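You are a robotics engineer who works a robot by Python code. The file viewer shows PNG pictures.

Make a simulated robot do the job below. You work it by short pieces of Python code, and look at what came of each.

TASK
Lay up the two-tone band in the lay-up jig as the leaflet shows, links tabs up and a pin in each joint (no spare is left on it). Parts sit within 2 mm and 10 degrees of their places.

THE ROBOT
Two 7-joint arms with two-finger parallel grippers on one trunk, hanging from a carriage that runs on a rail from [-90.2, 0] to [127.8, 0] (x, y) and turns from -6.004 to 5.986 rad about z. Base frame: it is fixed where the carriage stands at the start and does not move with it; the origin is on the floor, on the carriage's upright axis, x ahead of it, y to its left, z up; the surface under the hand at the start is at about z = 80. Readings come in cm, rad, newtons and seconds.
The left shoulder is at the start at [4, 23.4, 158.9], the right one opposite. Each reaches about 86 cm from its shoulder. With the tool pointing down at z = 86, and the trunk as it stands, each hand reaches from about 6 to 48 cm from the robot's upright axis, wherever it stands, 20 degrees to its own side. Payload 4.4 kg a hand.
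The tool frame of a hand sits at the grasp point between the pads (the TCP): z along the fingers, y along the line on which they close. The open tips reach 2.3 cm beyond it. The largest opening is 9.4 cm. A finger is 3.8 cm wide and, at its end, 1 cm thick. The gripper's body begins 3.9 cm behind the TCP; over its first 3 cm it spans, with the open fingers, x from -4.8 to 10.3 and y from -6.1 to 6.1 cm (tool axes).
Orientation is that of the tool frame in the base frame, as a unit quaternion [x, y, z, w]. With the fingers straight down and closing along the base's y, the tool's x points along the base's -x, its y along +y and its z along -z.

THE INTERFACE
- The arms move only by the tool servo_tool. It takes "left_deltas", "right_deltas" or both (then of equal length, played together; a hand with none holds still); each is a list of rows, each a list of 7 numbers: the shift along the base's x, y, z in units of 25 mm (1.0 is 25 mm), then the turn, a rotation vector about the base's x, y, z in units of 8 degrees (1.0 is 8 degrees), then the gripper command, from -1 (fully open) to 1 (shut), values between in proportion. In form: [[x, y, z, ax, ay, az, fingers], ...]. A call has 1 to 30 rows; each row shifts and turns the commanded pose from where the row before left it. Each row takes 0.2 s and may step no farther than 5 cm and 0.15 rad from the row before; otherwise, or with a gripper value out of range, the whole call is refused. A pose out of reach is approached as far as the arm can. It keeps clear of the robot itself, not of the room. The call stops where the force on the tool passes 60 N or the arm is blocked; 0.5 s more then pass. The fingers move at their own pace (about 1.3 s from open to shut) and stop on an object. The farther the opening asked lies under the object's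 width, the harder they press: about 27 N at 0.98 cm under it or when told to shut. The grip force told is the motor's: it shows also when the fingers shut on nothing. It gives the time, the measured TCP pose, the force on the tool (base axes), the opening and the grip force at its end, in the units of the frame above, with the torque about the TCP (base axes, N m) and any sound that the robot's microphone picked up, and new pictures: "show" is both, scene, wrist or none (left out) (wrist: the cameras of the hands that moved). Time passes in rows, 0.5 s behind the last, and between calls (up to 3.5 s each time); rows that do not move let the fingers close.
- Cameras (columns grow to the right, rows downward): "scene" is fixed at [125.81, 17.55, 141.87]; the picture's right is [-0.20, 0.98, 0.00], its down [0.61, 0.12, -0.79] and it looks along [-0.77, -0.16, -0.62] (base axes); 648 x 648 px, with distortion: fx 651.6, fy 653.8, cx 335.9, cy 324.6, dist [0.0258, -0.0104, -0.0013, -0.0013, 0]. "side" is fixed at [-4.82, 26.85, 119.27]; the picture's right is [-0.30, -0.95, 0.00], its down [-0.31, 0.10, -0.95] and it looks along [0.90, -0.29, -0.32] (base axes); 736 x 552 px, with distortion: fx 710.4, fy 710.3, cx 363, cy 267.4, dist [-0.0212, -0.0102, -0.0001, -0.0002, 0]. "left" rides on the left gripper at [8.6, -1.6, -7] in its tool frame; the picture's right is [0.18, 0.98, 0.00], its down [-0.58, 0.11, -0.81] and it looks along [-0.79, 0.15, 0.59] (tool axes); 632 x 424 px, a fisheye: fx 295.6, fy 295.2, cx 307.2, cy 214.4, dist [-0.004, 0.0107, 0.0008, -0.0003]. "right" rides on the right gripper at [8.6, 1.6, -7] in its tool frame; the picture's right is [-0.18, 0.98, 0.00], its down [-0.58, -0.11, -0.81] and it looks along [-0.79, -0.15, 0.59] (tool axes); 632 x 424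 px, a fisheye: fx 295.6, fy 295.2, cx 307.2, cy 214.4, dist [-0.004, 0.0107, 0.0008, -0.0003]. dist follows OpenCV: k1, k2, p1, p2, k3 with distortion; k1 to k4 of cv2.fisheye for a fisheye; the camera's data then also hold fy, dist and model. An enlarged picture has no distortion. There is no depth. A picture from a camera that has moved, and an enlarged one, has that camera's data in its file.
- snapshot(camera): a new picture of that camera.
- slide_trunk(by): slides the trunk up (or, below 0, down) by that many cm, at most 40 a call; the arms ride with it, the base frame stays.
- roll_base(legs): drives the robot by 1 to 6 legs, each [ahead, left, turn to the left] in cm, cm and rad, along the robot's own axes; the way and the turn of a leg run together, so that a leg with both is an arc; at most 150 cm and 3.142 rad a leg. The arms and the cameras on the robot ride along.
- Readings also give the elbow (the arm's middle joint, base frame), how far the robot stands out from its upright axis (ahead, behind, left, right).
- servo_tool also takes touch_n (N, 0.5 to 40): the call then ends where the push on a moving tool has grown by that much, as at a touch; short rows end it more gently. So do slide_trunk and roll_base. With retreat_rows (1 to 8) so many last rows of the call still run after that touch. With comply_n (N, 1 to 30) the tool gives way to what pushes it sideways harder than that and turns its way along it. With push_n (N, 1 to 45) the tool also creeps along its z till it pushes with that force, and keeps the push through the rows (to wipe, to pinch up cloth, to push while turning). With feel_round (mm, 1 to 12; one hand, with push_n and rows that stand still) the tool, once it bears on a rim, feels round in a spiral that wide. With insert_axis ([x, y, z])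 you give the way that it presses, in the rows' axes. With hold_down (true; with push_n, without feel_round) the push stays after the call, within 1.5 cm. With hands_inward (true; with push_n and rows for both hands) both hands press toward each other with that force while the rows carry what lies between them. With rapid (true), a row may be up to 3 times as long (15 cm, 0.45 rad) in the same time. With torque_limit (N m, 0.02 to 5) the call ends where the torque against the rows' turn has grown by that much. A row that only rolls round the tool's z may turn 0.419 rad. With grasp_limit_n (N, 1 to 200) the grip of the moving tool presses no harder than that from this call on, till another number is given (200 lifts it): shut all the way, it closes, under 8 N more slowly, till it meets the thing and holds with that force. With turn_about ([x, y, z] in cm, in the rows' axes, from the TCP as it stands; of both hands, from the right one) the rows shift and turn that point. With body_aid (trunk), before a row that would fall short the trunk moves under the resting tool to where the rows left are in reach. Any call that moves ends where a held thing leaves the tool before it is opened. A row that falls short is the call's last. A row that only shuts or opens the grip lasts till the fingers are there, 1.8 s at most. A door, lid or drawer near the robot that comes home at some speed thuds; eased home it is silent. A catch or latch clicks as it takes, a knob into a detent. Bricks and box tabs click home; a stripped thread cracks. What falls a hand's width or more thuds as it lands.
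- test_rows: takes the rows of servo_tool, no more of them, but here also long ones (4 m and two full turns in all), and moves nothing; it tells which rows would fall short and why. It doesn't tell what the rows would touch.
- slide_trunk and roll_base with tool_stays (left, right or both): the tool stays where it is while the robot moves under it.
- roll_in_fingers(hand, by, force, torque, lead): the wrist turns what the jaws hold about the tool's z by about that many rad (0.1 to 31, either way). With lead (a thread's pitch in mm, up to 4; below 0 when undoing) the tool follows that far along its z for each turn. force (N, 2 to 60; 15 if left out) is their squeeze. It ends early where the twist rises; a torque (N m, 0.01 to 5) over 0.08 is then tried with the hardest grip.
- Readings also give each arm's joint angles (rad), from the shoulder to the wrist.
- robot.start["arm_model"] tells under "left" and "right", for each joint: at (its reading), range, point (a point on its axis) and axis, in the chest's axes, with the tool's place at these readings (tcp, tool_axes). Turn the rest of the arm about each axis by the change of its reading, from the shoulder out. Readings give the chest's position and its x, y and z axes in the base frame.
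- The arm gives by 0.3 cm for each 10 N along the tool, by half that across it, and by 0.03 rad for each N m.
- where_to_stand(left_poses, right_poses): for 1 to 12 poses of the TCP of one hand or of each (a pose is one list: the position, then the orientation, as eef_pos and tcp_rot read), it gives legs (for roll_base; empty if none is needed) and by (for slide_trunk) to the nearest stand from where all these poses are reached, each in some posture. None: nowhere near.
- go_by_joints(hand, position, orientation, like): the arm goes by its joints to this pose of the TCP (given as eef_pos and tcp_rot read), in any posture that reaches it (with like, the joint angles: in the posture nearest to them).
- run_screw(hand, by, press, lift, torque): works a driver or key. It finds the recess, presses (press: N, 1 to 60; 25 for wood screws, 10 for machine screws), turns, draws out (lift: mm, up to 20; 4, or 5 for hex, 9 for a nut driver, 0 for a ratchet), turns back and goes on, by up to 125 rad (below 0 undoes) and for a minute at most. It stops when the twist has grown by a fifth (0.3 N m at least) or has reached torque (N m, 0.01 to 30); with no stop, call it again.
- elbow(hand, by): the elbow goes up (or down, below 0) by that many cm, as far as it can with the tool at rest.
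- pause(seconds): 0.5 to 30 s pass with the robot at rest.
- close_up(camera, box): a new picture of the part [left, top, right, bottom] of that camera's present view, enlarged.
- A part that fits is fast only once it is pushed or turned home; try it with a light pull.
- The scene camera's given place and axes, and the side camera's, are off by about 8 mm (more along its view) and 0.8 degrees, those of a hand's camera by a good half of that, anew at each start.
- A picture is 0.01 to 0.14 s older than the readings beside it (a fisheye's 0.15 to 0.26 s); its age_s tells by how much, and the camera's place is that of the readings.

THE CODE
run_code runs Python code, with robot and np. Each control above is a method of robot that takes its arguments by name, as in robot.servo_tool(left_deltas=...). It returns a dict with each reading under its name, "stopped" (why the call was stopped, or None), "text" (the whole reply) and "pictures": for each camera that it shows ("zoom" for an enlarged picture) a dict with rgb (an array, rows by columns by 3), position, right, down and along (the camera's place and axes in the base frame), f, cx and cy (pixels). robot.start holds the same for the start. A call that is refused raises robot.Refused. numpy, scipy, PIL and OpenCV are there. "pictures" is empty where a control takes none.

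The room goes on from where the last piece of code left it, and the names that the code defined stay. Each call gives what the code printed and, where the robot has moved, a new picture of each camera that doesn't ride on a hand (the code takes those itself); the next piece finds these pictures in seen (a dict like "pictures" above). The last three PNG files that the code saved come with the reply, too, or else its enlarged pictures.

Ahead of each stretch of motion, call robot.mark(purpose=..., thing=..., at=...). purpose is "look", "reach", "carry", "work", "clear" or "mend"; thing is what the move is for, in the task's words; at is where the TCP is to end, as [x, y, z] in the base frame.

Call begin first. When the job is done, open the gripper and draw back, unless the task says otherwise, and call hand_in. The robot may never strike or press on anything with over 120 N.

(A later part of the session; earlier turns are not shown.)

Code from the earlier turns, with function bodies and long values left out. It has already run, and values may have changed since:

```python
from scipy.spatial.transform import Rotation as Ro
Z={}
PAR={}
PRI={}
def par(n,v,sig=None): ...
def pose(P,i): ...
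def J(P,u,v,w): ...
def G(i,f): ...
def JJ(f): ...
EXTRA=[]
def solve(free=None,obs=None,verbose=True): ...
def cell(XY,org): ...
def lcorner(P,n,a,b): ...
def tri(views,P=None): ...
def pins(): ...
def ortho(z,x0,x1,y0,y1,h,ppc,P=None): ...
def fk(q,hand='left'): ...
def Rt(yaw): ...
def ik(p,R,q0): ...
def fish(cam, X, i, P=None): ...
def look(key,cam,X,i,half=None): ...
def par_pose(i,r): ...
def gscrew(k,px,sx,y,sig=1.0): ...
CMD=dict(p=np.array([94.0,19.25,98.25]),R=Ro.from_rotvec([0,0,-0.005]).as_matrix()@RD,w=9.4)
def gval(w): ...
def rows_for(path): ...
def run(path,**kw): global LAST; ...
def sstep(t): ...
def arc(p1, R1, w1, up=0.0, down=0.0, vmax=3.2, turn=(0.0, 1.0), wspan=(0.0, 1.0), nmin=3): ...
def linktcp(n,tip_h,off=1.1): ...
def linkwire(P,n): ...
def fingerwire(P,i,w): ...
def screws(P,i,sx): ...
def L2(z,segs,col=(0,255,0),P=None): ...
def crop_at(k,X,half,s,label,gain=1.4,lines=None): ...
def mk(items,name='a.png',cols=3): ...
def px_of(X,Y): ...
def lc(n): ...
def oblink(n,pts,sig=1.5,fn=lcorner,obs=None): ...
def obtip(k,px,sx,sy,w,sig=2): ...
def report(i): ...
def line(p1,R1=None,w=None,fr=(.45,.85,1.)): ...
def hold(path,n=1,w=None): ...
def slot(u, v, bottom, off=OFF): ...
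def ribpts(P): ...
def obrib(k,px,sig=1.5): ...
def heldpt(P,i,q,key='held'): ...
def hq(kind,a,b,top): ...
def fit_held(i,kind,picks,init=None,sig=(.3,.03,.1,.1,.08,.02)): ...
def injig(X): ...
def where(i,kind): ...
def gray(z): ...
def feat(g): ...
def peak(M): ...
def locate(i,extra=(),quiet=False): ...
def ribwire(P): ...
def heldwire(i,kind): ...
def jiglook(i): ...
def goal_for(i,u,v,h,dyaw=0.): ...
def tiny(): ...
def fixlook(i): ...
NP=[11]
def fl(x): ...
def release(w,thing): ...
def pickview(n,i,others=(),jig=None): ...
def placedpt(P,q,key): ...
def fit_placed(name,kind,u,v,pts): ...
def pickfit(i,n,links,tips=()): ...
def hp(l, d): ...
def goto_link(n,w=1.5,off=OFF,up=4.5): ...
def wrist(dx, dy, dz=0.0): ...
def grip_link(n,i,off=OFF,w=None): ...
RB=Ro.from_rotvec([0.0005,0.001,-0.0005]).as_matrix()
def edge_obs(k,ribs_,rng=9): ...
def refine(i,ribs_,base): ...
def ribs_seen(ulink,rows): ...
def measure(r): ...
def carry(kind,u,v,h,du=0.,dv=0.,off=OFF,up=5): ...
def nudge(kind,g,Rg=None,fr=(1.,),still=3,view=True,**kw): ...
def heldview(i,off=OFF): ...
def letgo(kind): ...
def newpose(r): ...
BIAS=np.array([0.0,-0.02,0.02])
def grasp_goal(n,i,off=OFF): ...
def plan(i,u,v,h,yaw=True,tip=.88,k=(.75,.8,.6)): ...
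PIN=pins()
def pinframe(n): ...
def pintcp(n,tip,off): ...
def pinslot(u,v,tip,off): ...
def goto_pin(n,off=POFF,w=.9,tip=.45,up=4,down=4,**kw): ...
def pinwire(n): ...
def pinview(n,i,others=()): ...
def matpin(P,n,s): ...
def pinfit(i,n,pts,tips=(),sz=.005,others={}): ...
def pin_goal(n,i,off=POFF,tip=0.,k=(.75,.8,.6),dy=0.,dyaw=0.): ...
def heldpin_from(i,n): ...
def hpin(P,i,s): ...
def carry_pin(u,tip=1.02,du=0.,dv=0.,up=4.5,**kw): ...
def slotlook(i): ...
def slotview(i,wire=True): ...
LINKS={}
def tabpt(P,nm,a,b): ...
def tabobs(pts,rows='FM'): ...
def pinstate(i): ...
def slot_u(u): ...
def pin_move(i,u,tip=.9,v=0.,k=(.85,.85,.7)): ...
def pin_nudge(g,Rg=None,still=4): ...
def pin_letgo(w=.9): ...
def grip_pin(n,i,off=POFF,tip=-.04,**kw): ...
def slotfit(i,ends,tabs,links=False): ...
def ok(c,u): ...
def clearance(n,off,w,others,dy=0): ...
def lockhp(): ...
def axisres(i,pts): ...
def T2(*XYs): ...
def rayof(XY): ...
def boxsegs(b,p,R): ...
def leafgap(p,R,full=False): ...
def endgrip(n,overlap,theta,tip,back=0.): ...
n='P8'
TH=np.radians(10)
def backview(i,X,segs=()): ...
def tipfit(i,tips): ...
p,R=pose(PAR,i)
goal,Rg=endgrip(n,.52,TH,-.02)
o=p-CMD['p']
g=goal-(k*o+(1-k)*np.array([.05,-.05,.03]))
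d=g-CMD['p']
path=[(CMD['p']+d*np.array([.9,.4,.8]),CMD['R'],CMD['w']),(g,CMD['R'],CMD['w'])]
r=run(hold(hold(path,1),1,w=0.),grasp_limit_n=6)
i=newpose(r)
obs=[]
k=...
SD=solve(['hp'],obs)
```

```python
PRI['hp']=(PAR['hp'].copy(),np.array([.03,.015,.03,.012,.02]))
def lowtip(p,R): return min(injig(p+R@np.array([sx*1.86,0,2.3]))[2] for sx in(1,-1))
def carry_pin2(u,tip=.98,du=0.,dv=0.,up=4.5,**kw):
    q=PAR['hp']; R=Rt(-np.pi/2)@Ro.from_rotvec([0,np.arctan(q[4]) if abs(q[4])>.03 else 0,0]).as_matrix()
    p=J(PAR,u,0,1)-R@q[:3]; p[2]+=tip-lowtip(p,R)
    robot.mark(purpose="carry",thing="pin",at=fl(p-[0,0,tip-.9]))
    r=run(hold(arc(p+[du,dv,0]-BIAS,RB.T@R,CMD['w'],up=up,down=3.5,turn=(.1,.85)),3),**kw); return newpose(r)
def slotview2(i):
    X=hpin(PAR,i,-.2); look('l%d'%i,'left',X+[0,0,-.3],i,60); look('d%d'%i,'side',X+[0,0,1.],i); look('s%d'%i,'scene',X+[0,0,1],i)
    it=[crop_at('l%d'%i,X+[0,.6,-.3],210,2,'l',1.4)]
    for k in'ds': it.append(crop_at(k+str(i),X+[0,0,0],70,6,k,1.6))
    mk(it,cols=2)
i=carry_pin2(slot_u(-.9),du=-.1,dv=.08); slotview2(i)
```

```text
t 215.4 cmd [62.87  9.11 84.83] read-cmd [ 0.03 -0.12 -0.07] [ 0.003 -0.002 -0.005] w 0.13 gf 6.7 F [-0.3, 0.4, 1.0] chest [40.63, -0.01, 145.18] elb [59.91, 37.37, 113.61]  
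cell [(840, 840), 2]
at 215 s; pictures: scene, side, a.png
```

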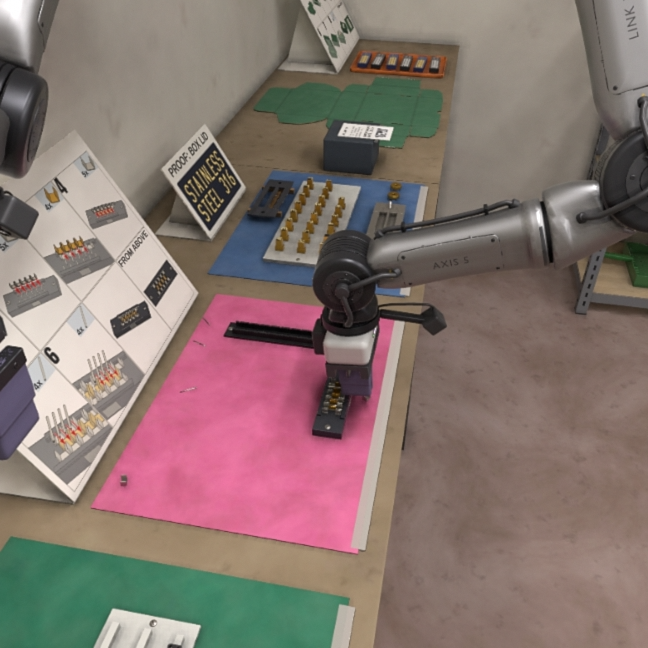

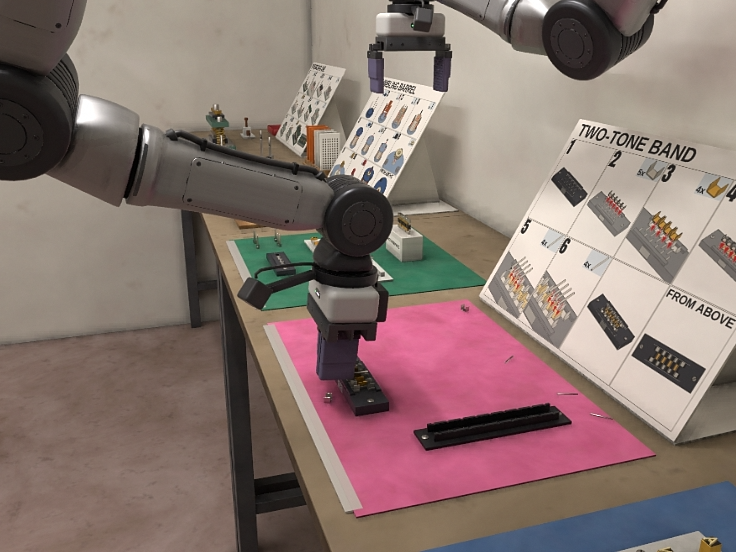

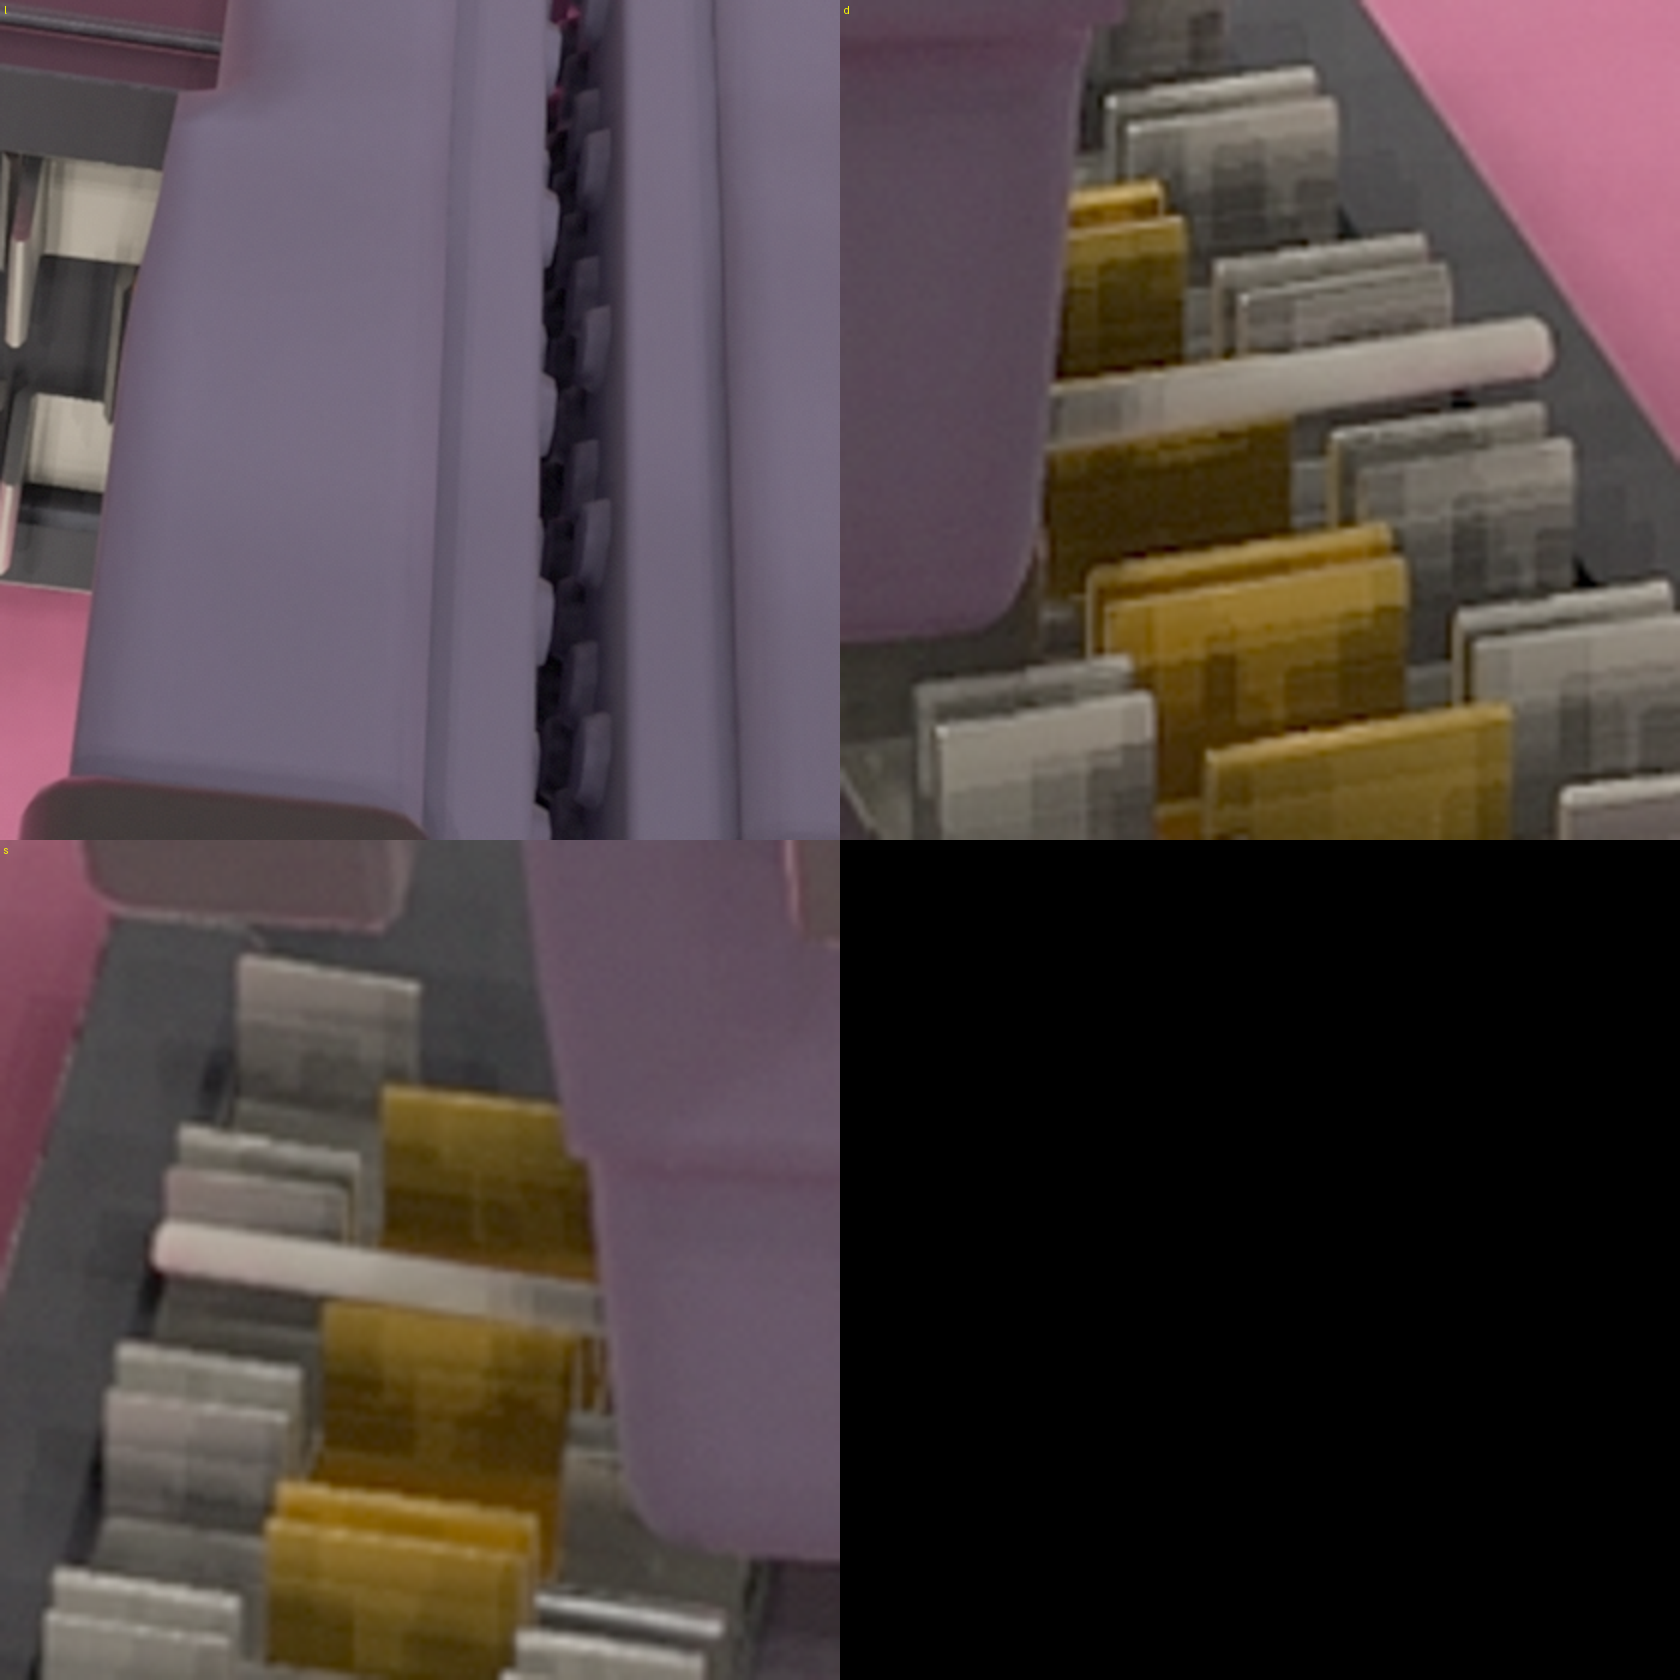

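```python
for nm in LINKS:
    if nm[1]!='B': PRI[nm]=(PAR[nm].copy(),np.array([.01,.01,.007,.004]))
def slotfit2(i,ends,axis,tabs=(),links=False):
    ob_=[]
    for XY in ends:
        k,px=px_of(*XY); ob_.append((k,px,lambda P:hpin(P,i,-1),.5,'pin'))
    EXTRA.append(axisres(i,axis)); solve(['dp_%d'%i,'hp'],ob_,verbose=False)
    obs,used=tabobs(tabs); obs+=ob_
    SD=solve(['dp_%d'%i,'hp']+(used if links else []),obs); EXTRA.clear(); report(i); print('hp',PAR['hp'],'low tip %.3f'%lowtip(*pose(PAR,i)))
    if links:
        for u in used: print(u,np.round(PAR[u],3))
    return pinstate(i)
tabs=[(x,y,'B') for x,y in[(1107,97),(1315,70),(1128,125),(1335,100),(1217,263),(1425,235),(1238,296),(1448,264),(1331,433),(1543,405),(1358,470),(1572,440),(1457,612),(1667,583),(1477,645),(1563,792),(240,957),(419,984),(180,1127),(359,1155),(168,1170),(118,1346),(301,1370),(108,1391),(290,1414),(55,1571),(239,1599),(47,1612),(229,1638)]]+[(x,y,'M') for x,y in[(1090,570),(1390,527),(1108,605),(1405,558),(1209,753),(1509,706),(385,1088),(280,1484),(535,1517),(268,1520)]]+[(17,241,'F',1),(14,345,'F',-1)]
c,e=slotfit2(i,[(1549,346),(155,1247)],[(1060,416),(595,1308)],tabs[:-2],links=True); print(slot_u(-.9)); tiny()
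```

```text
tab/d109 0.3; tab/s109 0.2; pin/d109 0.1; pin/s109 0.1
pose [63.0302  9.0498 84.8753] minus cmd [ 0.1564 -0.0581  0.0449] rot [ 0.0023 -0.0019 -0.0044] tip over mat 2.382
hp [-2.6604 -0.0211  2.0173 -0.0014  0.1034] low tip 1.002
LB+0.0 [ 0.032 -0.877 -0.001  0.028]
LB+1.2 [ 1.229 -0.873 -0.008  0.029]
LB+2.4 [ 2.422 -0.876 -0.005  0.028]
LB-1.2 [-1.191 -0.89   0.003  0.027]
LB-2.4 [-2.388 -0.873 -0.033  0.029]
LM+0.6 [ 0.584 -0.04  -0.006  0.017]
LM-0.6 [-0.599 -0.04   0.012  0.023]
LM-1.8 [-1.803 -0.041  0.019  0.024]
pin centre [-0.828  0.041  1.2  ] ends [-0.831 -1.119  1.198] [-0.826  1.201  1.201] tip h 1.196
-0.8831398661734036
at 215 s; pictures: a.png
```

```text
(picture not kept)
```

```python
def pin_move2(i,u,tip=.89,v=0.,k=(.85,.85,.7)):
    p,R=pose(PAR,i); c=injig(hpin(PAR,i,0)); o=p-CMD['p']
    d=np.array([u-c[0],v-c[1],tip-lowtip(p,R)])+(1-np.array(k))*(o-np.array([.1,-.08,0])); print('move',d); return CMD['p']+d
def pin_nudge2(g,Rg=None,still=3):
    r=run(hold(line(g,Rg,fr=(1.,)),still)); i=newpose(r); PAR['dp_%d'%i]=PAR['dp_%d'%(i-1)].copy(); X=hpin(PAR,i,-.2)
    look('d%d'%i,'side',X+[0,0,1.],i); look('s%d'%i,'scene',X+[0,0,1],i); mk([crop_at(k+str(i),X,70,6,k,1.6) for k in'ds'],cols=2); return i
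i=pin_nudge2(pin_move2(i,slot_u(-.9),v=-.01))
```

```text
move [-0.0464 -0.0478 -0.0985]
t 216.3 cmd [62.83  9.06 84.73] read-cmd [ 0.08 -0.11 -0.01] [ 0.003 -0.002 -0.005] w 0.13 gf 7.1 F [0.0, 0.2, 0.0] chest [40.63, -0.01, 145.18] elb [59.93, 37.3, 113.66]  
cell [(840, 840), 2]
at 216 s; pictures: scene, side, a.png
```

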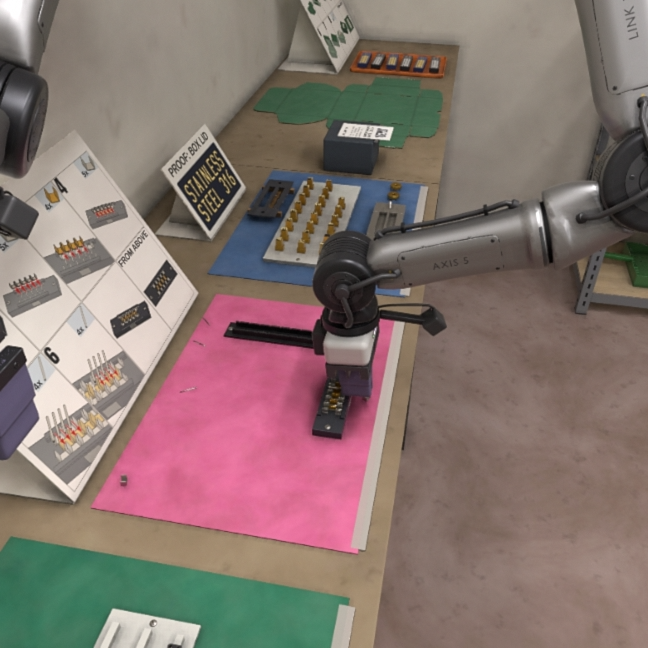

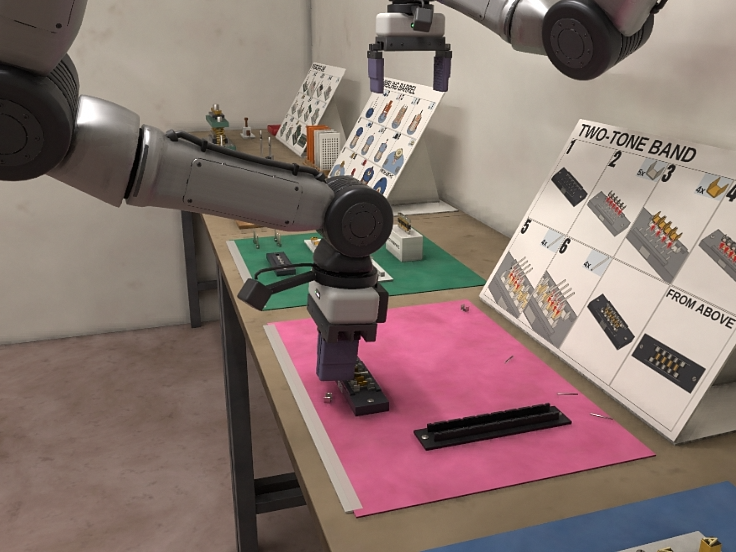

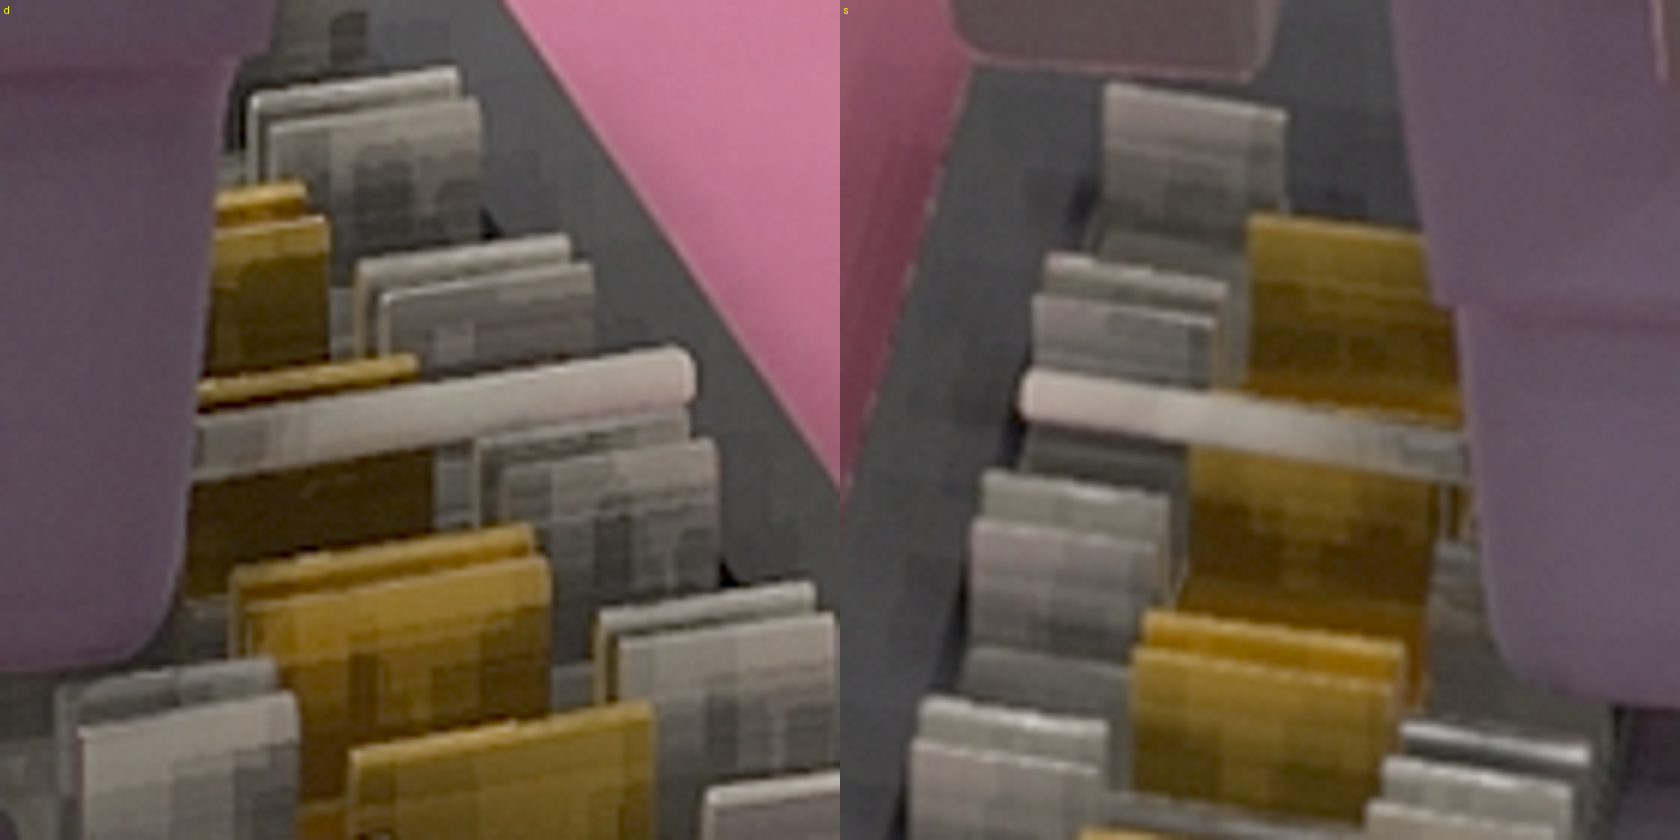

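```python
lockhp(); c,e=slotfit2(i,[(690,377),(1023,393)],[(205,447),(1460,457)])
def pin_letgo2(u,w=.9):
    r=run(release(w,"pin")); i0=NP[0]; i=newpose(r); PAR['dp_%d'%i]=PAR['dp_%d'%i0].copy(); X=J(PAR,u,-.3,.3)
    look('d%d'%i,'side',X,i); look('s%d'%i,'scene',X,i); mk([crop_at(k+str(i),X,70,6,k,1.6) for k in'ds'],cols=2); return i
if ok(c,-.9): i=pin_letgo2(-.9)
else: tiny()
```

```text
pin/d110 0.2; pin/s110 0.2
pose [63.0219  9.0556 84.7726] minus cmd [ 0.1945 -0.0045  0.0406] rot [ 0.0023 -0.0019 -0.0046] tip over mat 2.279
hp [-2.6601 -0.0207  2.0165 -0.0013  0.1057] low tip 0.899
pin centre [-0.836  0.047  1.098] ends [-0.839 -1.113  1.099] [-0.834  1.207  1.097] tip h 1.093
t 216.9 cmd [62.83  9.06 84.73] read-cmd [ 0.09 -0.02  0.04] [ 0.003 -0.002 -0.005] w 0.87 gf 0.0 F [0.6, 0.1, 0.0] chest [40.63, -0.01, 145.18] elb [59.78, 37.24, 113.68]  
cell [(840, 840), 2]
at 217 s; pictures: scene, side, a.png
```

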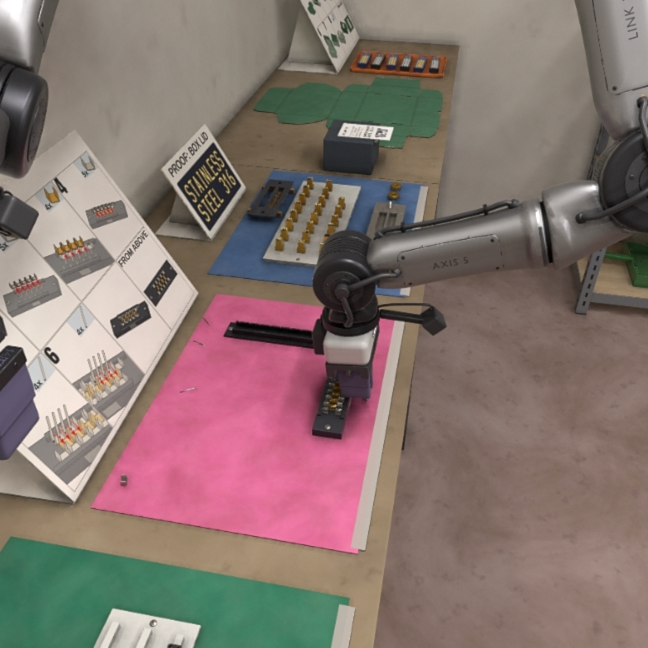

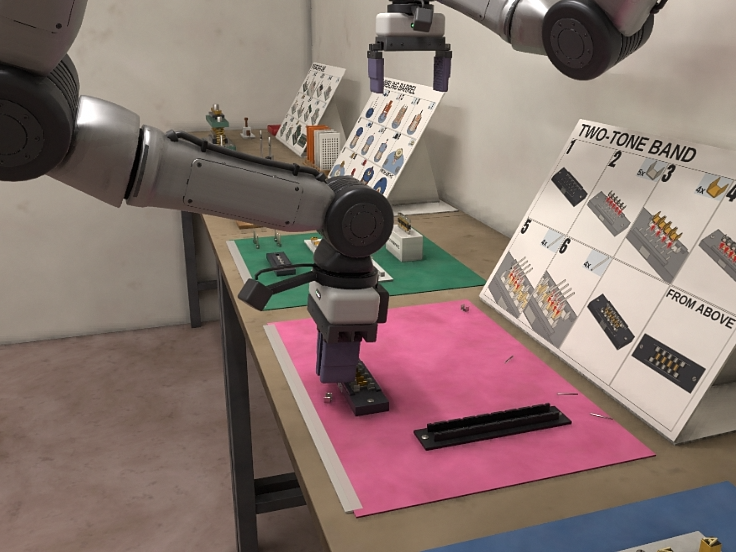

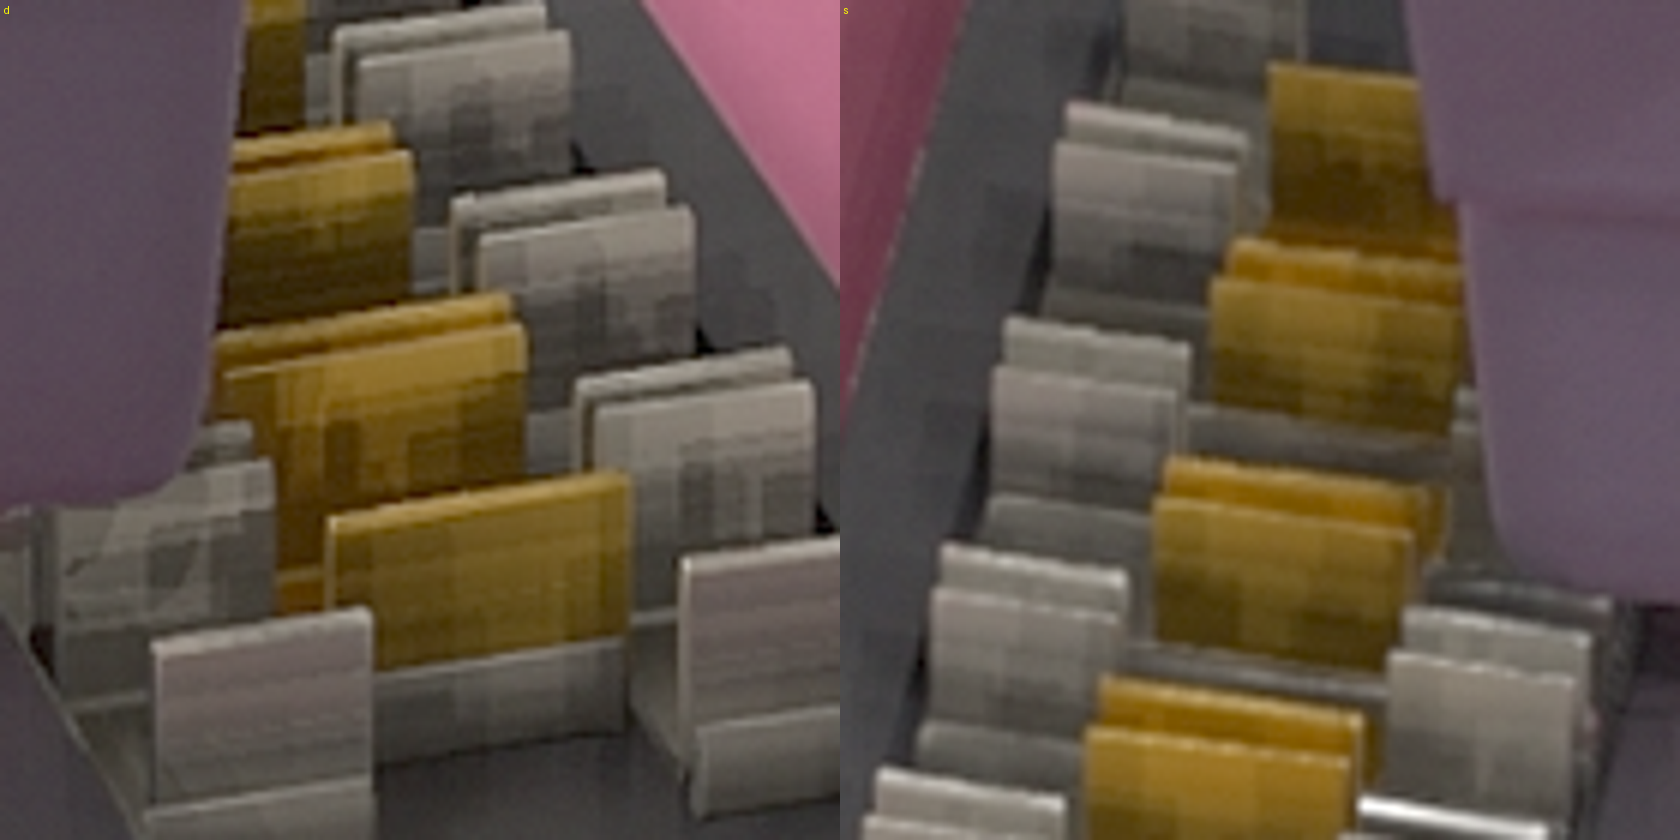

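```python
it=[]
for m in('P7','P1'):
    for c_,cam in(('d','side'),('s','scene')):
        look(c_+m,cam,PIN[m].mean(0),i); it.append(crop_at(c_+m,PIN[m].mean(0),84,5,m+c_,1.2,lines=L2(Z[c_+m],pinwire(m))))
mk(it,cols=2)
```

```text
cell [(840, 840), 2]
at 217 s; pictures: a.png
```

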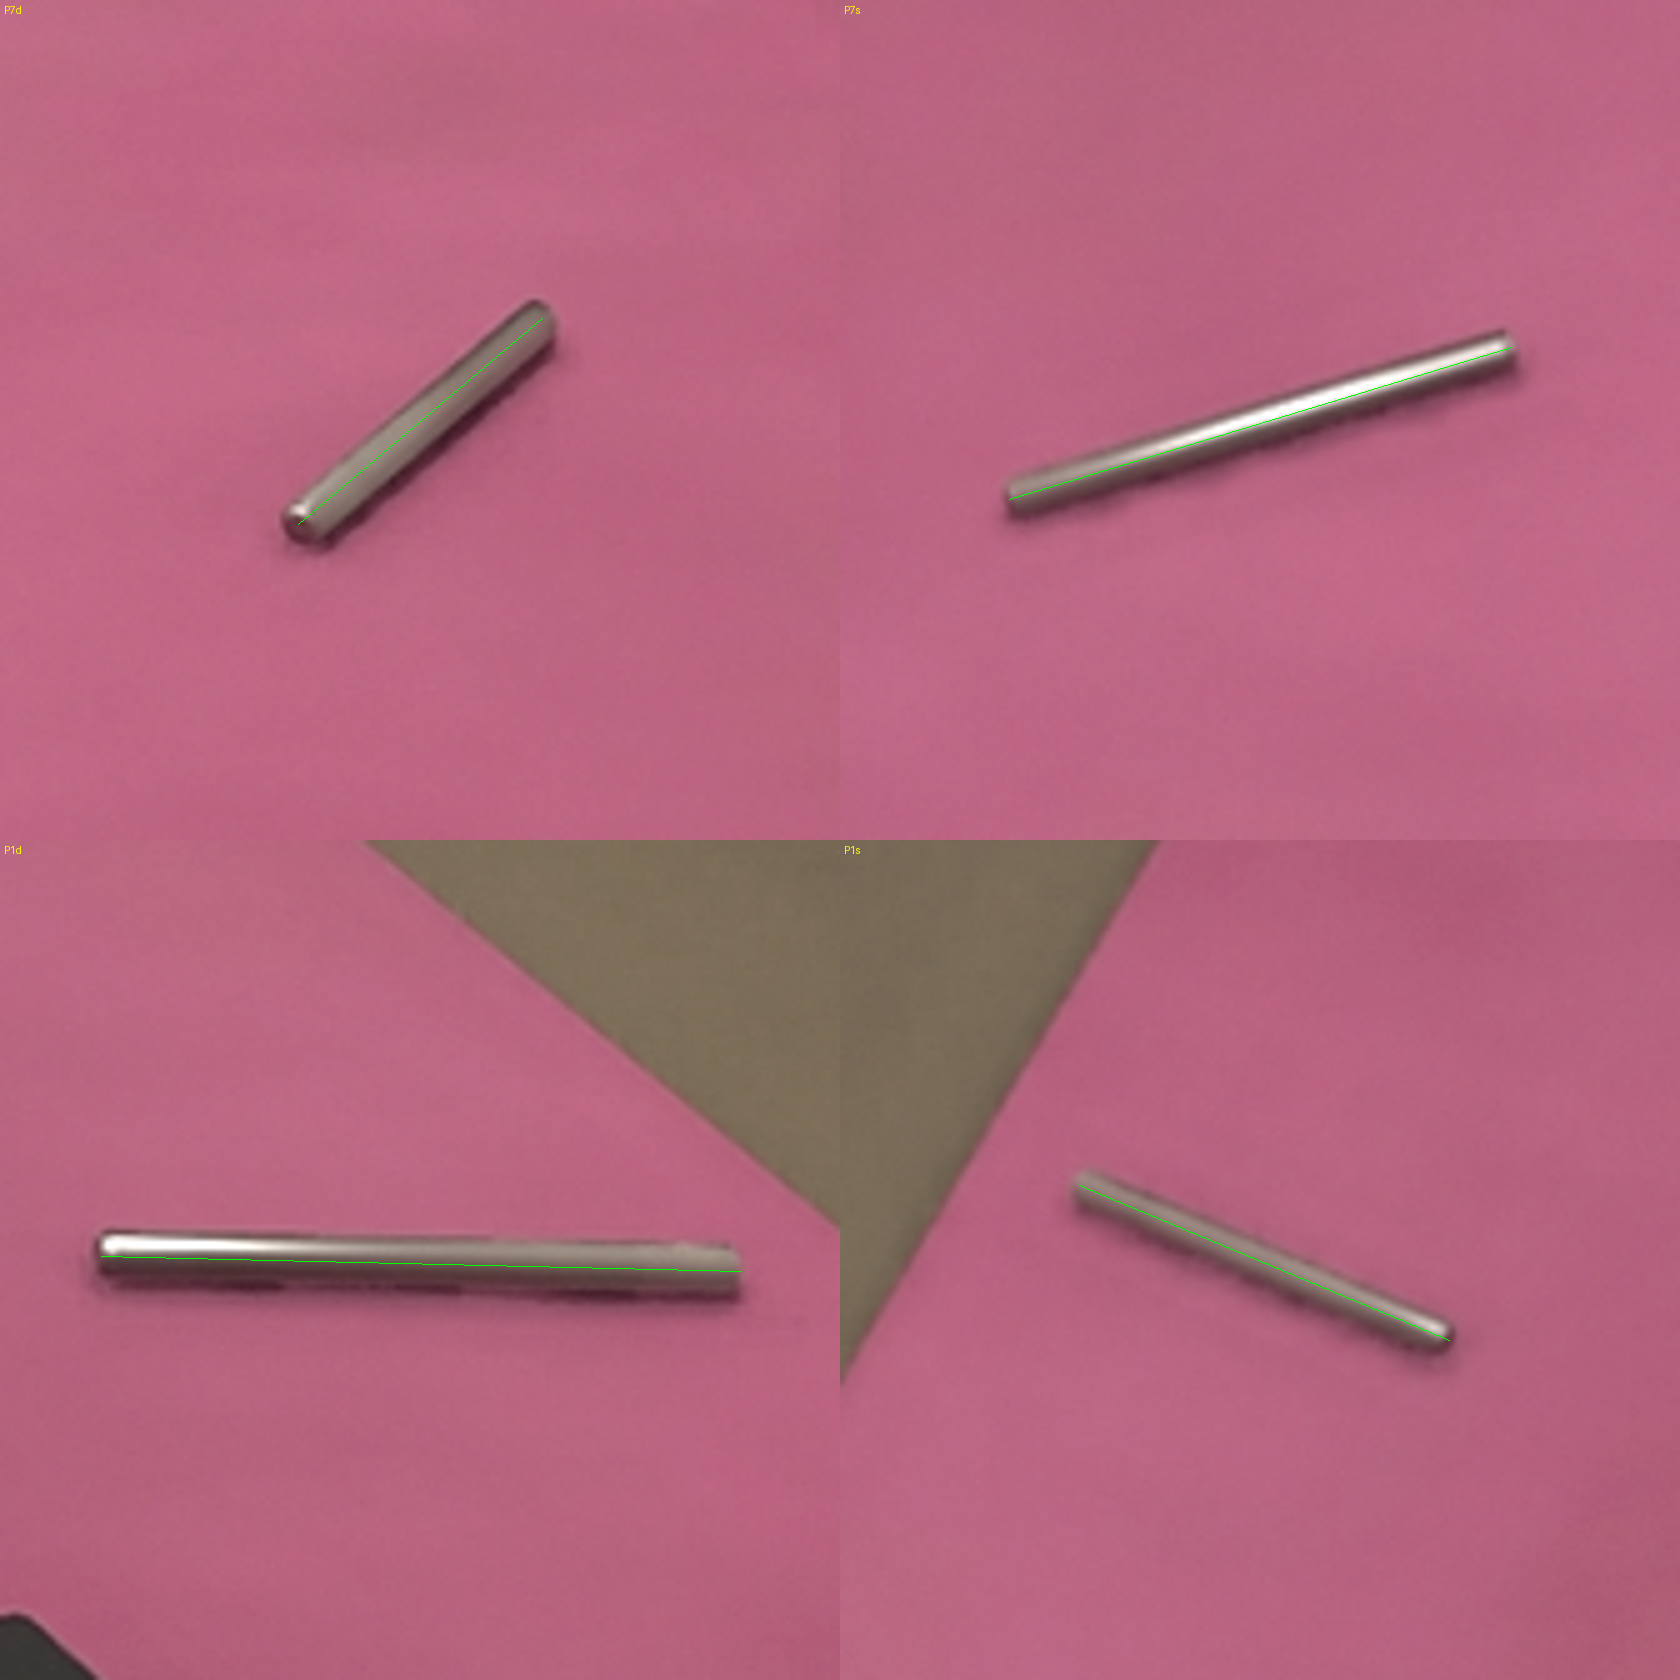

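```python
n='P1'; NOFF=-1.6
p,R=pintcp(n,.45,NOFF); path=hold(arc(p-BIAS,RB.T@R,1.2,up=4,down=4,turn=(.1,.85),wspan=(.3,1)),3)
t=robot.test_rows(left_deltas=rows_for(path+[(p-[0,0,.5],R,1.2)]))['text']; print(t, 'leaflet gap',min(leafgap(q,Q,True) for q,Q,w in path))
if 'every row' in t:
    i=goto_pin(n,off=NOFF,w=1.2); backview(i,PIN[n][1],pinwire(n))
```

```text
every row is in reach leaflet gap 2.335953746202849
t 220.2 cmd [ 55.8  -14.1   82.94] read-cmd [ 0.01 -0.11 -0.08] [ 0.003  0.001 -0.004] w 1.24 gf 0.1 F [0.0, -0.5, 0.7] chest [40.63, -0.01, 145.15] elb [57.6, 16.34, 110.57]  
cell [(840, 840), 2]
at 220 s; pictures: scene, side, a.png
```

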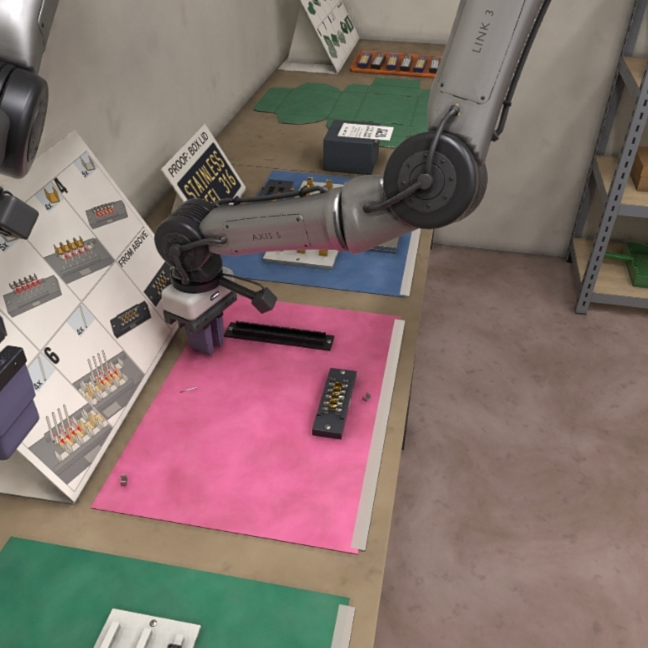

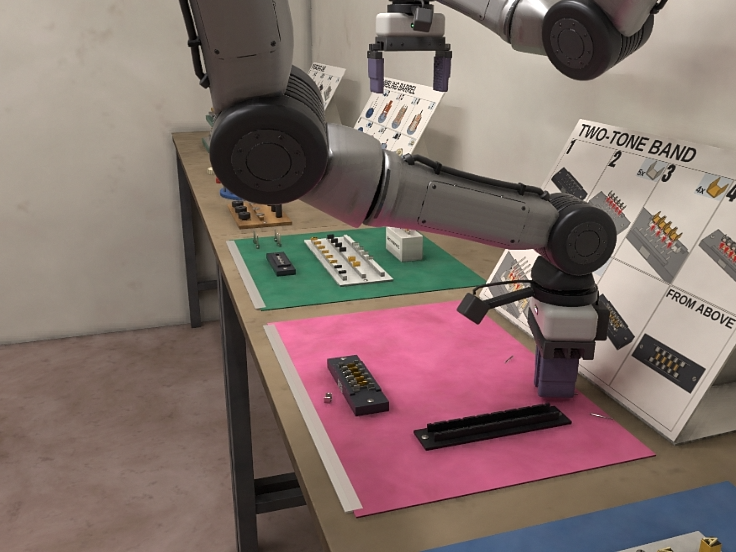

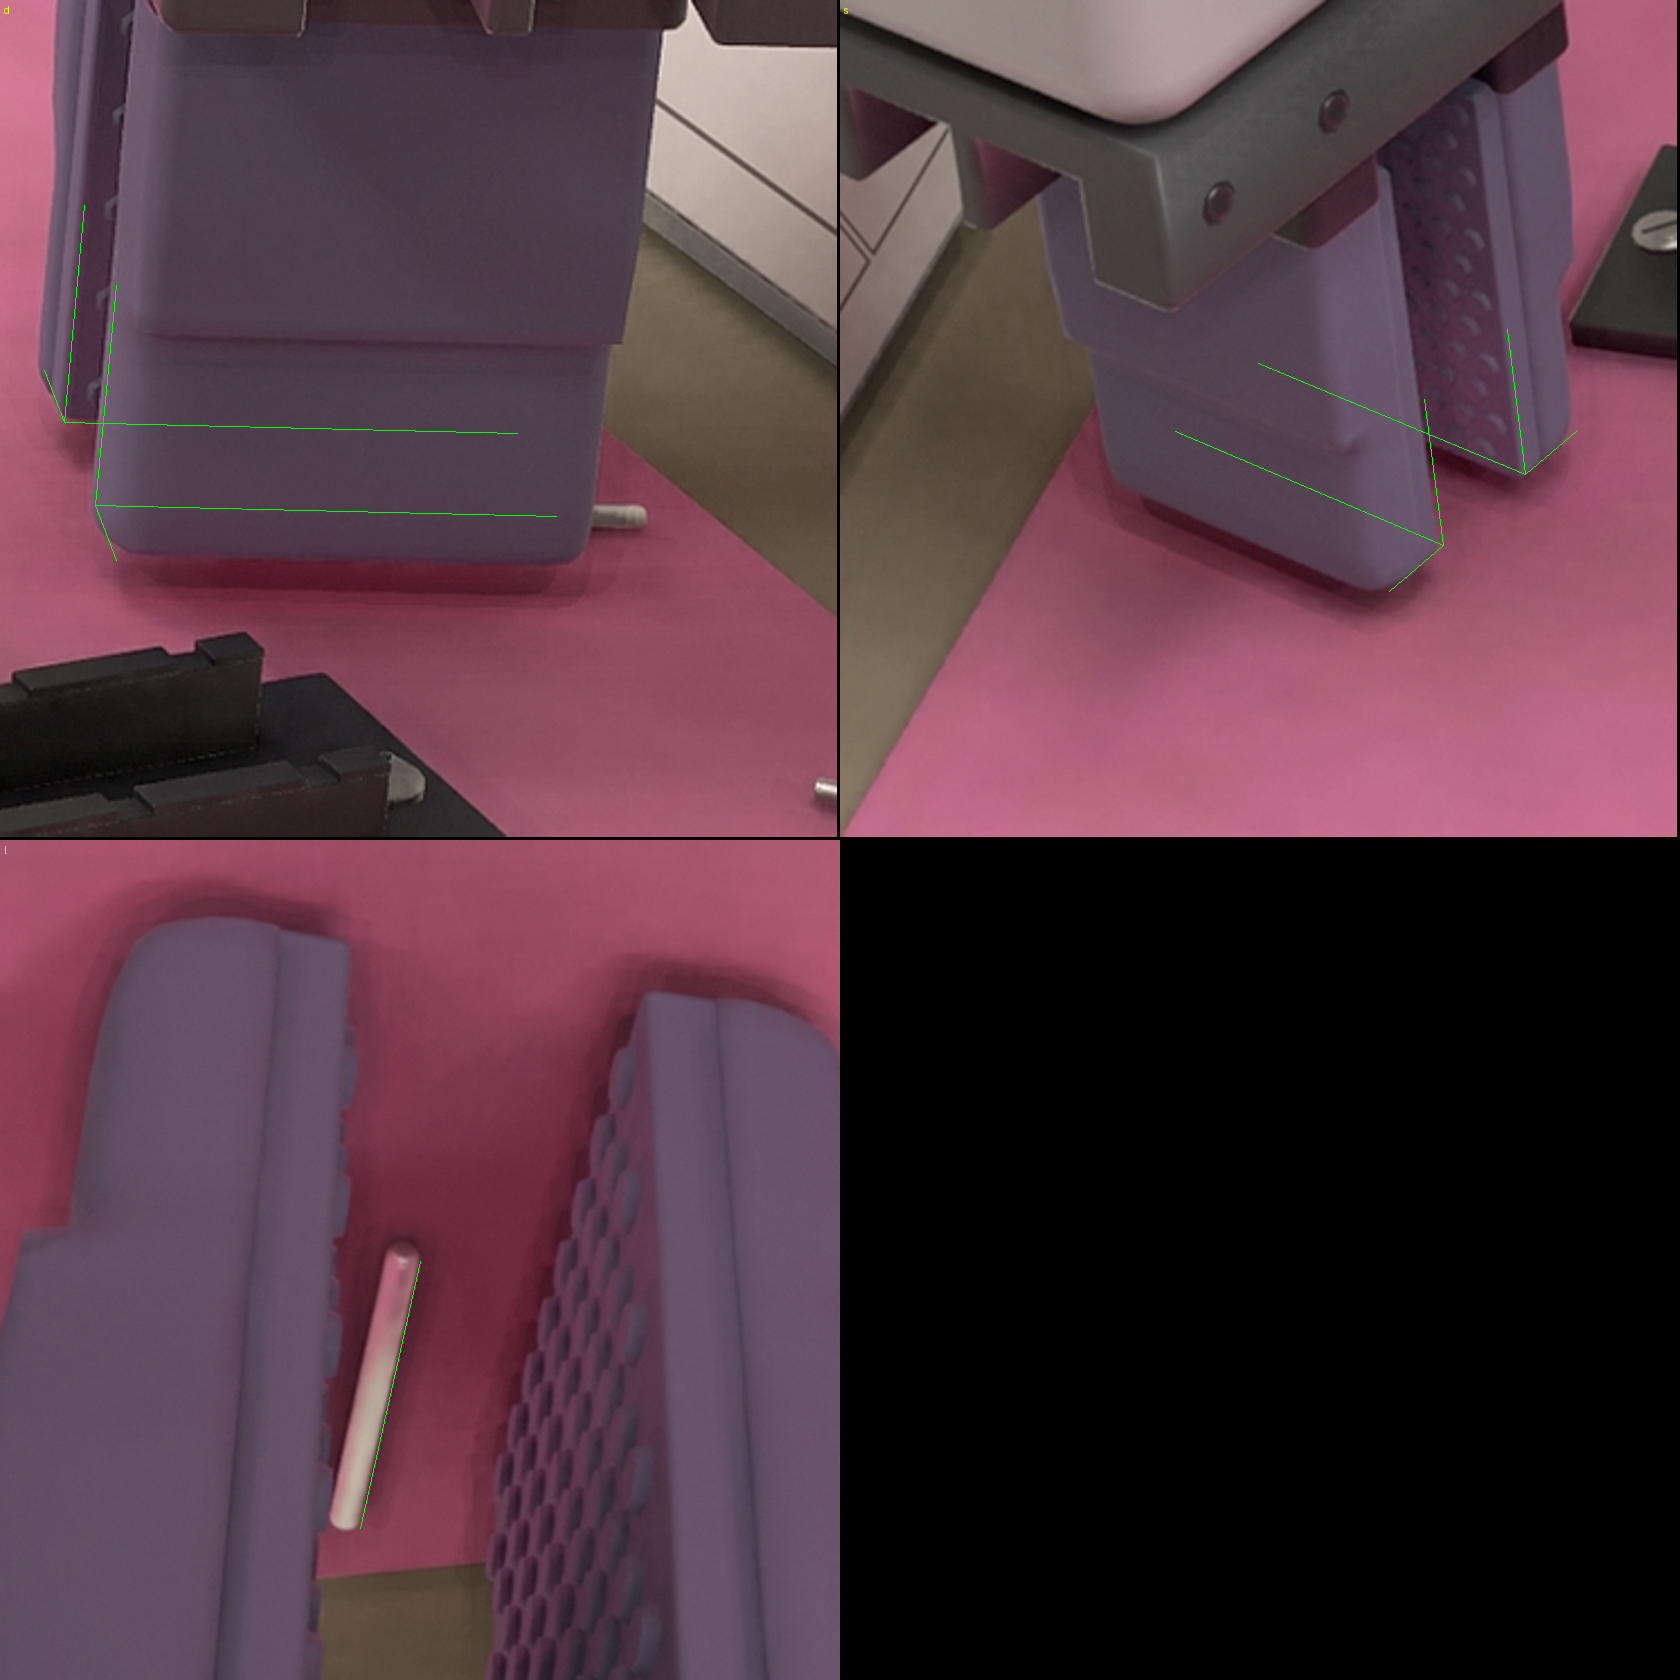

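```python
pinfit(i,n,[(403,1252),(345,1520),(646,516)],[((64,417),1,1),((1520,477),1,-1),((1439,548),1,1)])
X=J(PAR,0,0,.3); look('dJ','side',X,i); look('sJ','scene',X,i)
us=[2.1,1.5,.9,.3,-.3,-.9]
mk([crop_at(k,X+[0,.3,0],140,6,k,1.5,lines=L2(Z[k],[(J(PAR,u,1.16,.17),J(PAR,u,1.6,.17)) for u in us])) for k in('sJ',)],cols=1)
crop_at('dJ',X+[0,.3,0],130,6,'d',1.5,lines=L2(Z['dJ'],[(J(PAR,u,1.16,.17),J(PAR,u,1.6,.17)) for u in us]))[0].save('b.png')
```

```text
pin/l112 0.8; pin/d112 0.6; tip/d112 0.5; tip/s112 0.4
pose [ 55.8605 -14.1573  82.978 ] minus cmd [ 0.0654 -0.0604  0.0421] rot [ 0.002   0.0009 -0.0032] tip over mat 0.472
sd [0.0167 0.015  0.0146]
mP1 [ 55.2353 -15.6015   1.2263  -0.0011  -0.0006] in tool [[-2.735, -0.091, 2.679], [-0.415, -0.098, 2.683]]
cell [(1680, 1680), 1]
at 220 s; pictures: a.png, b.png
```

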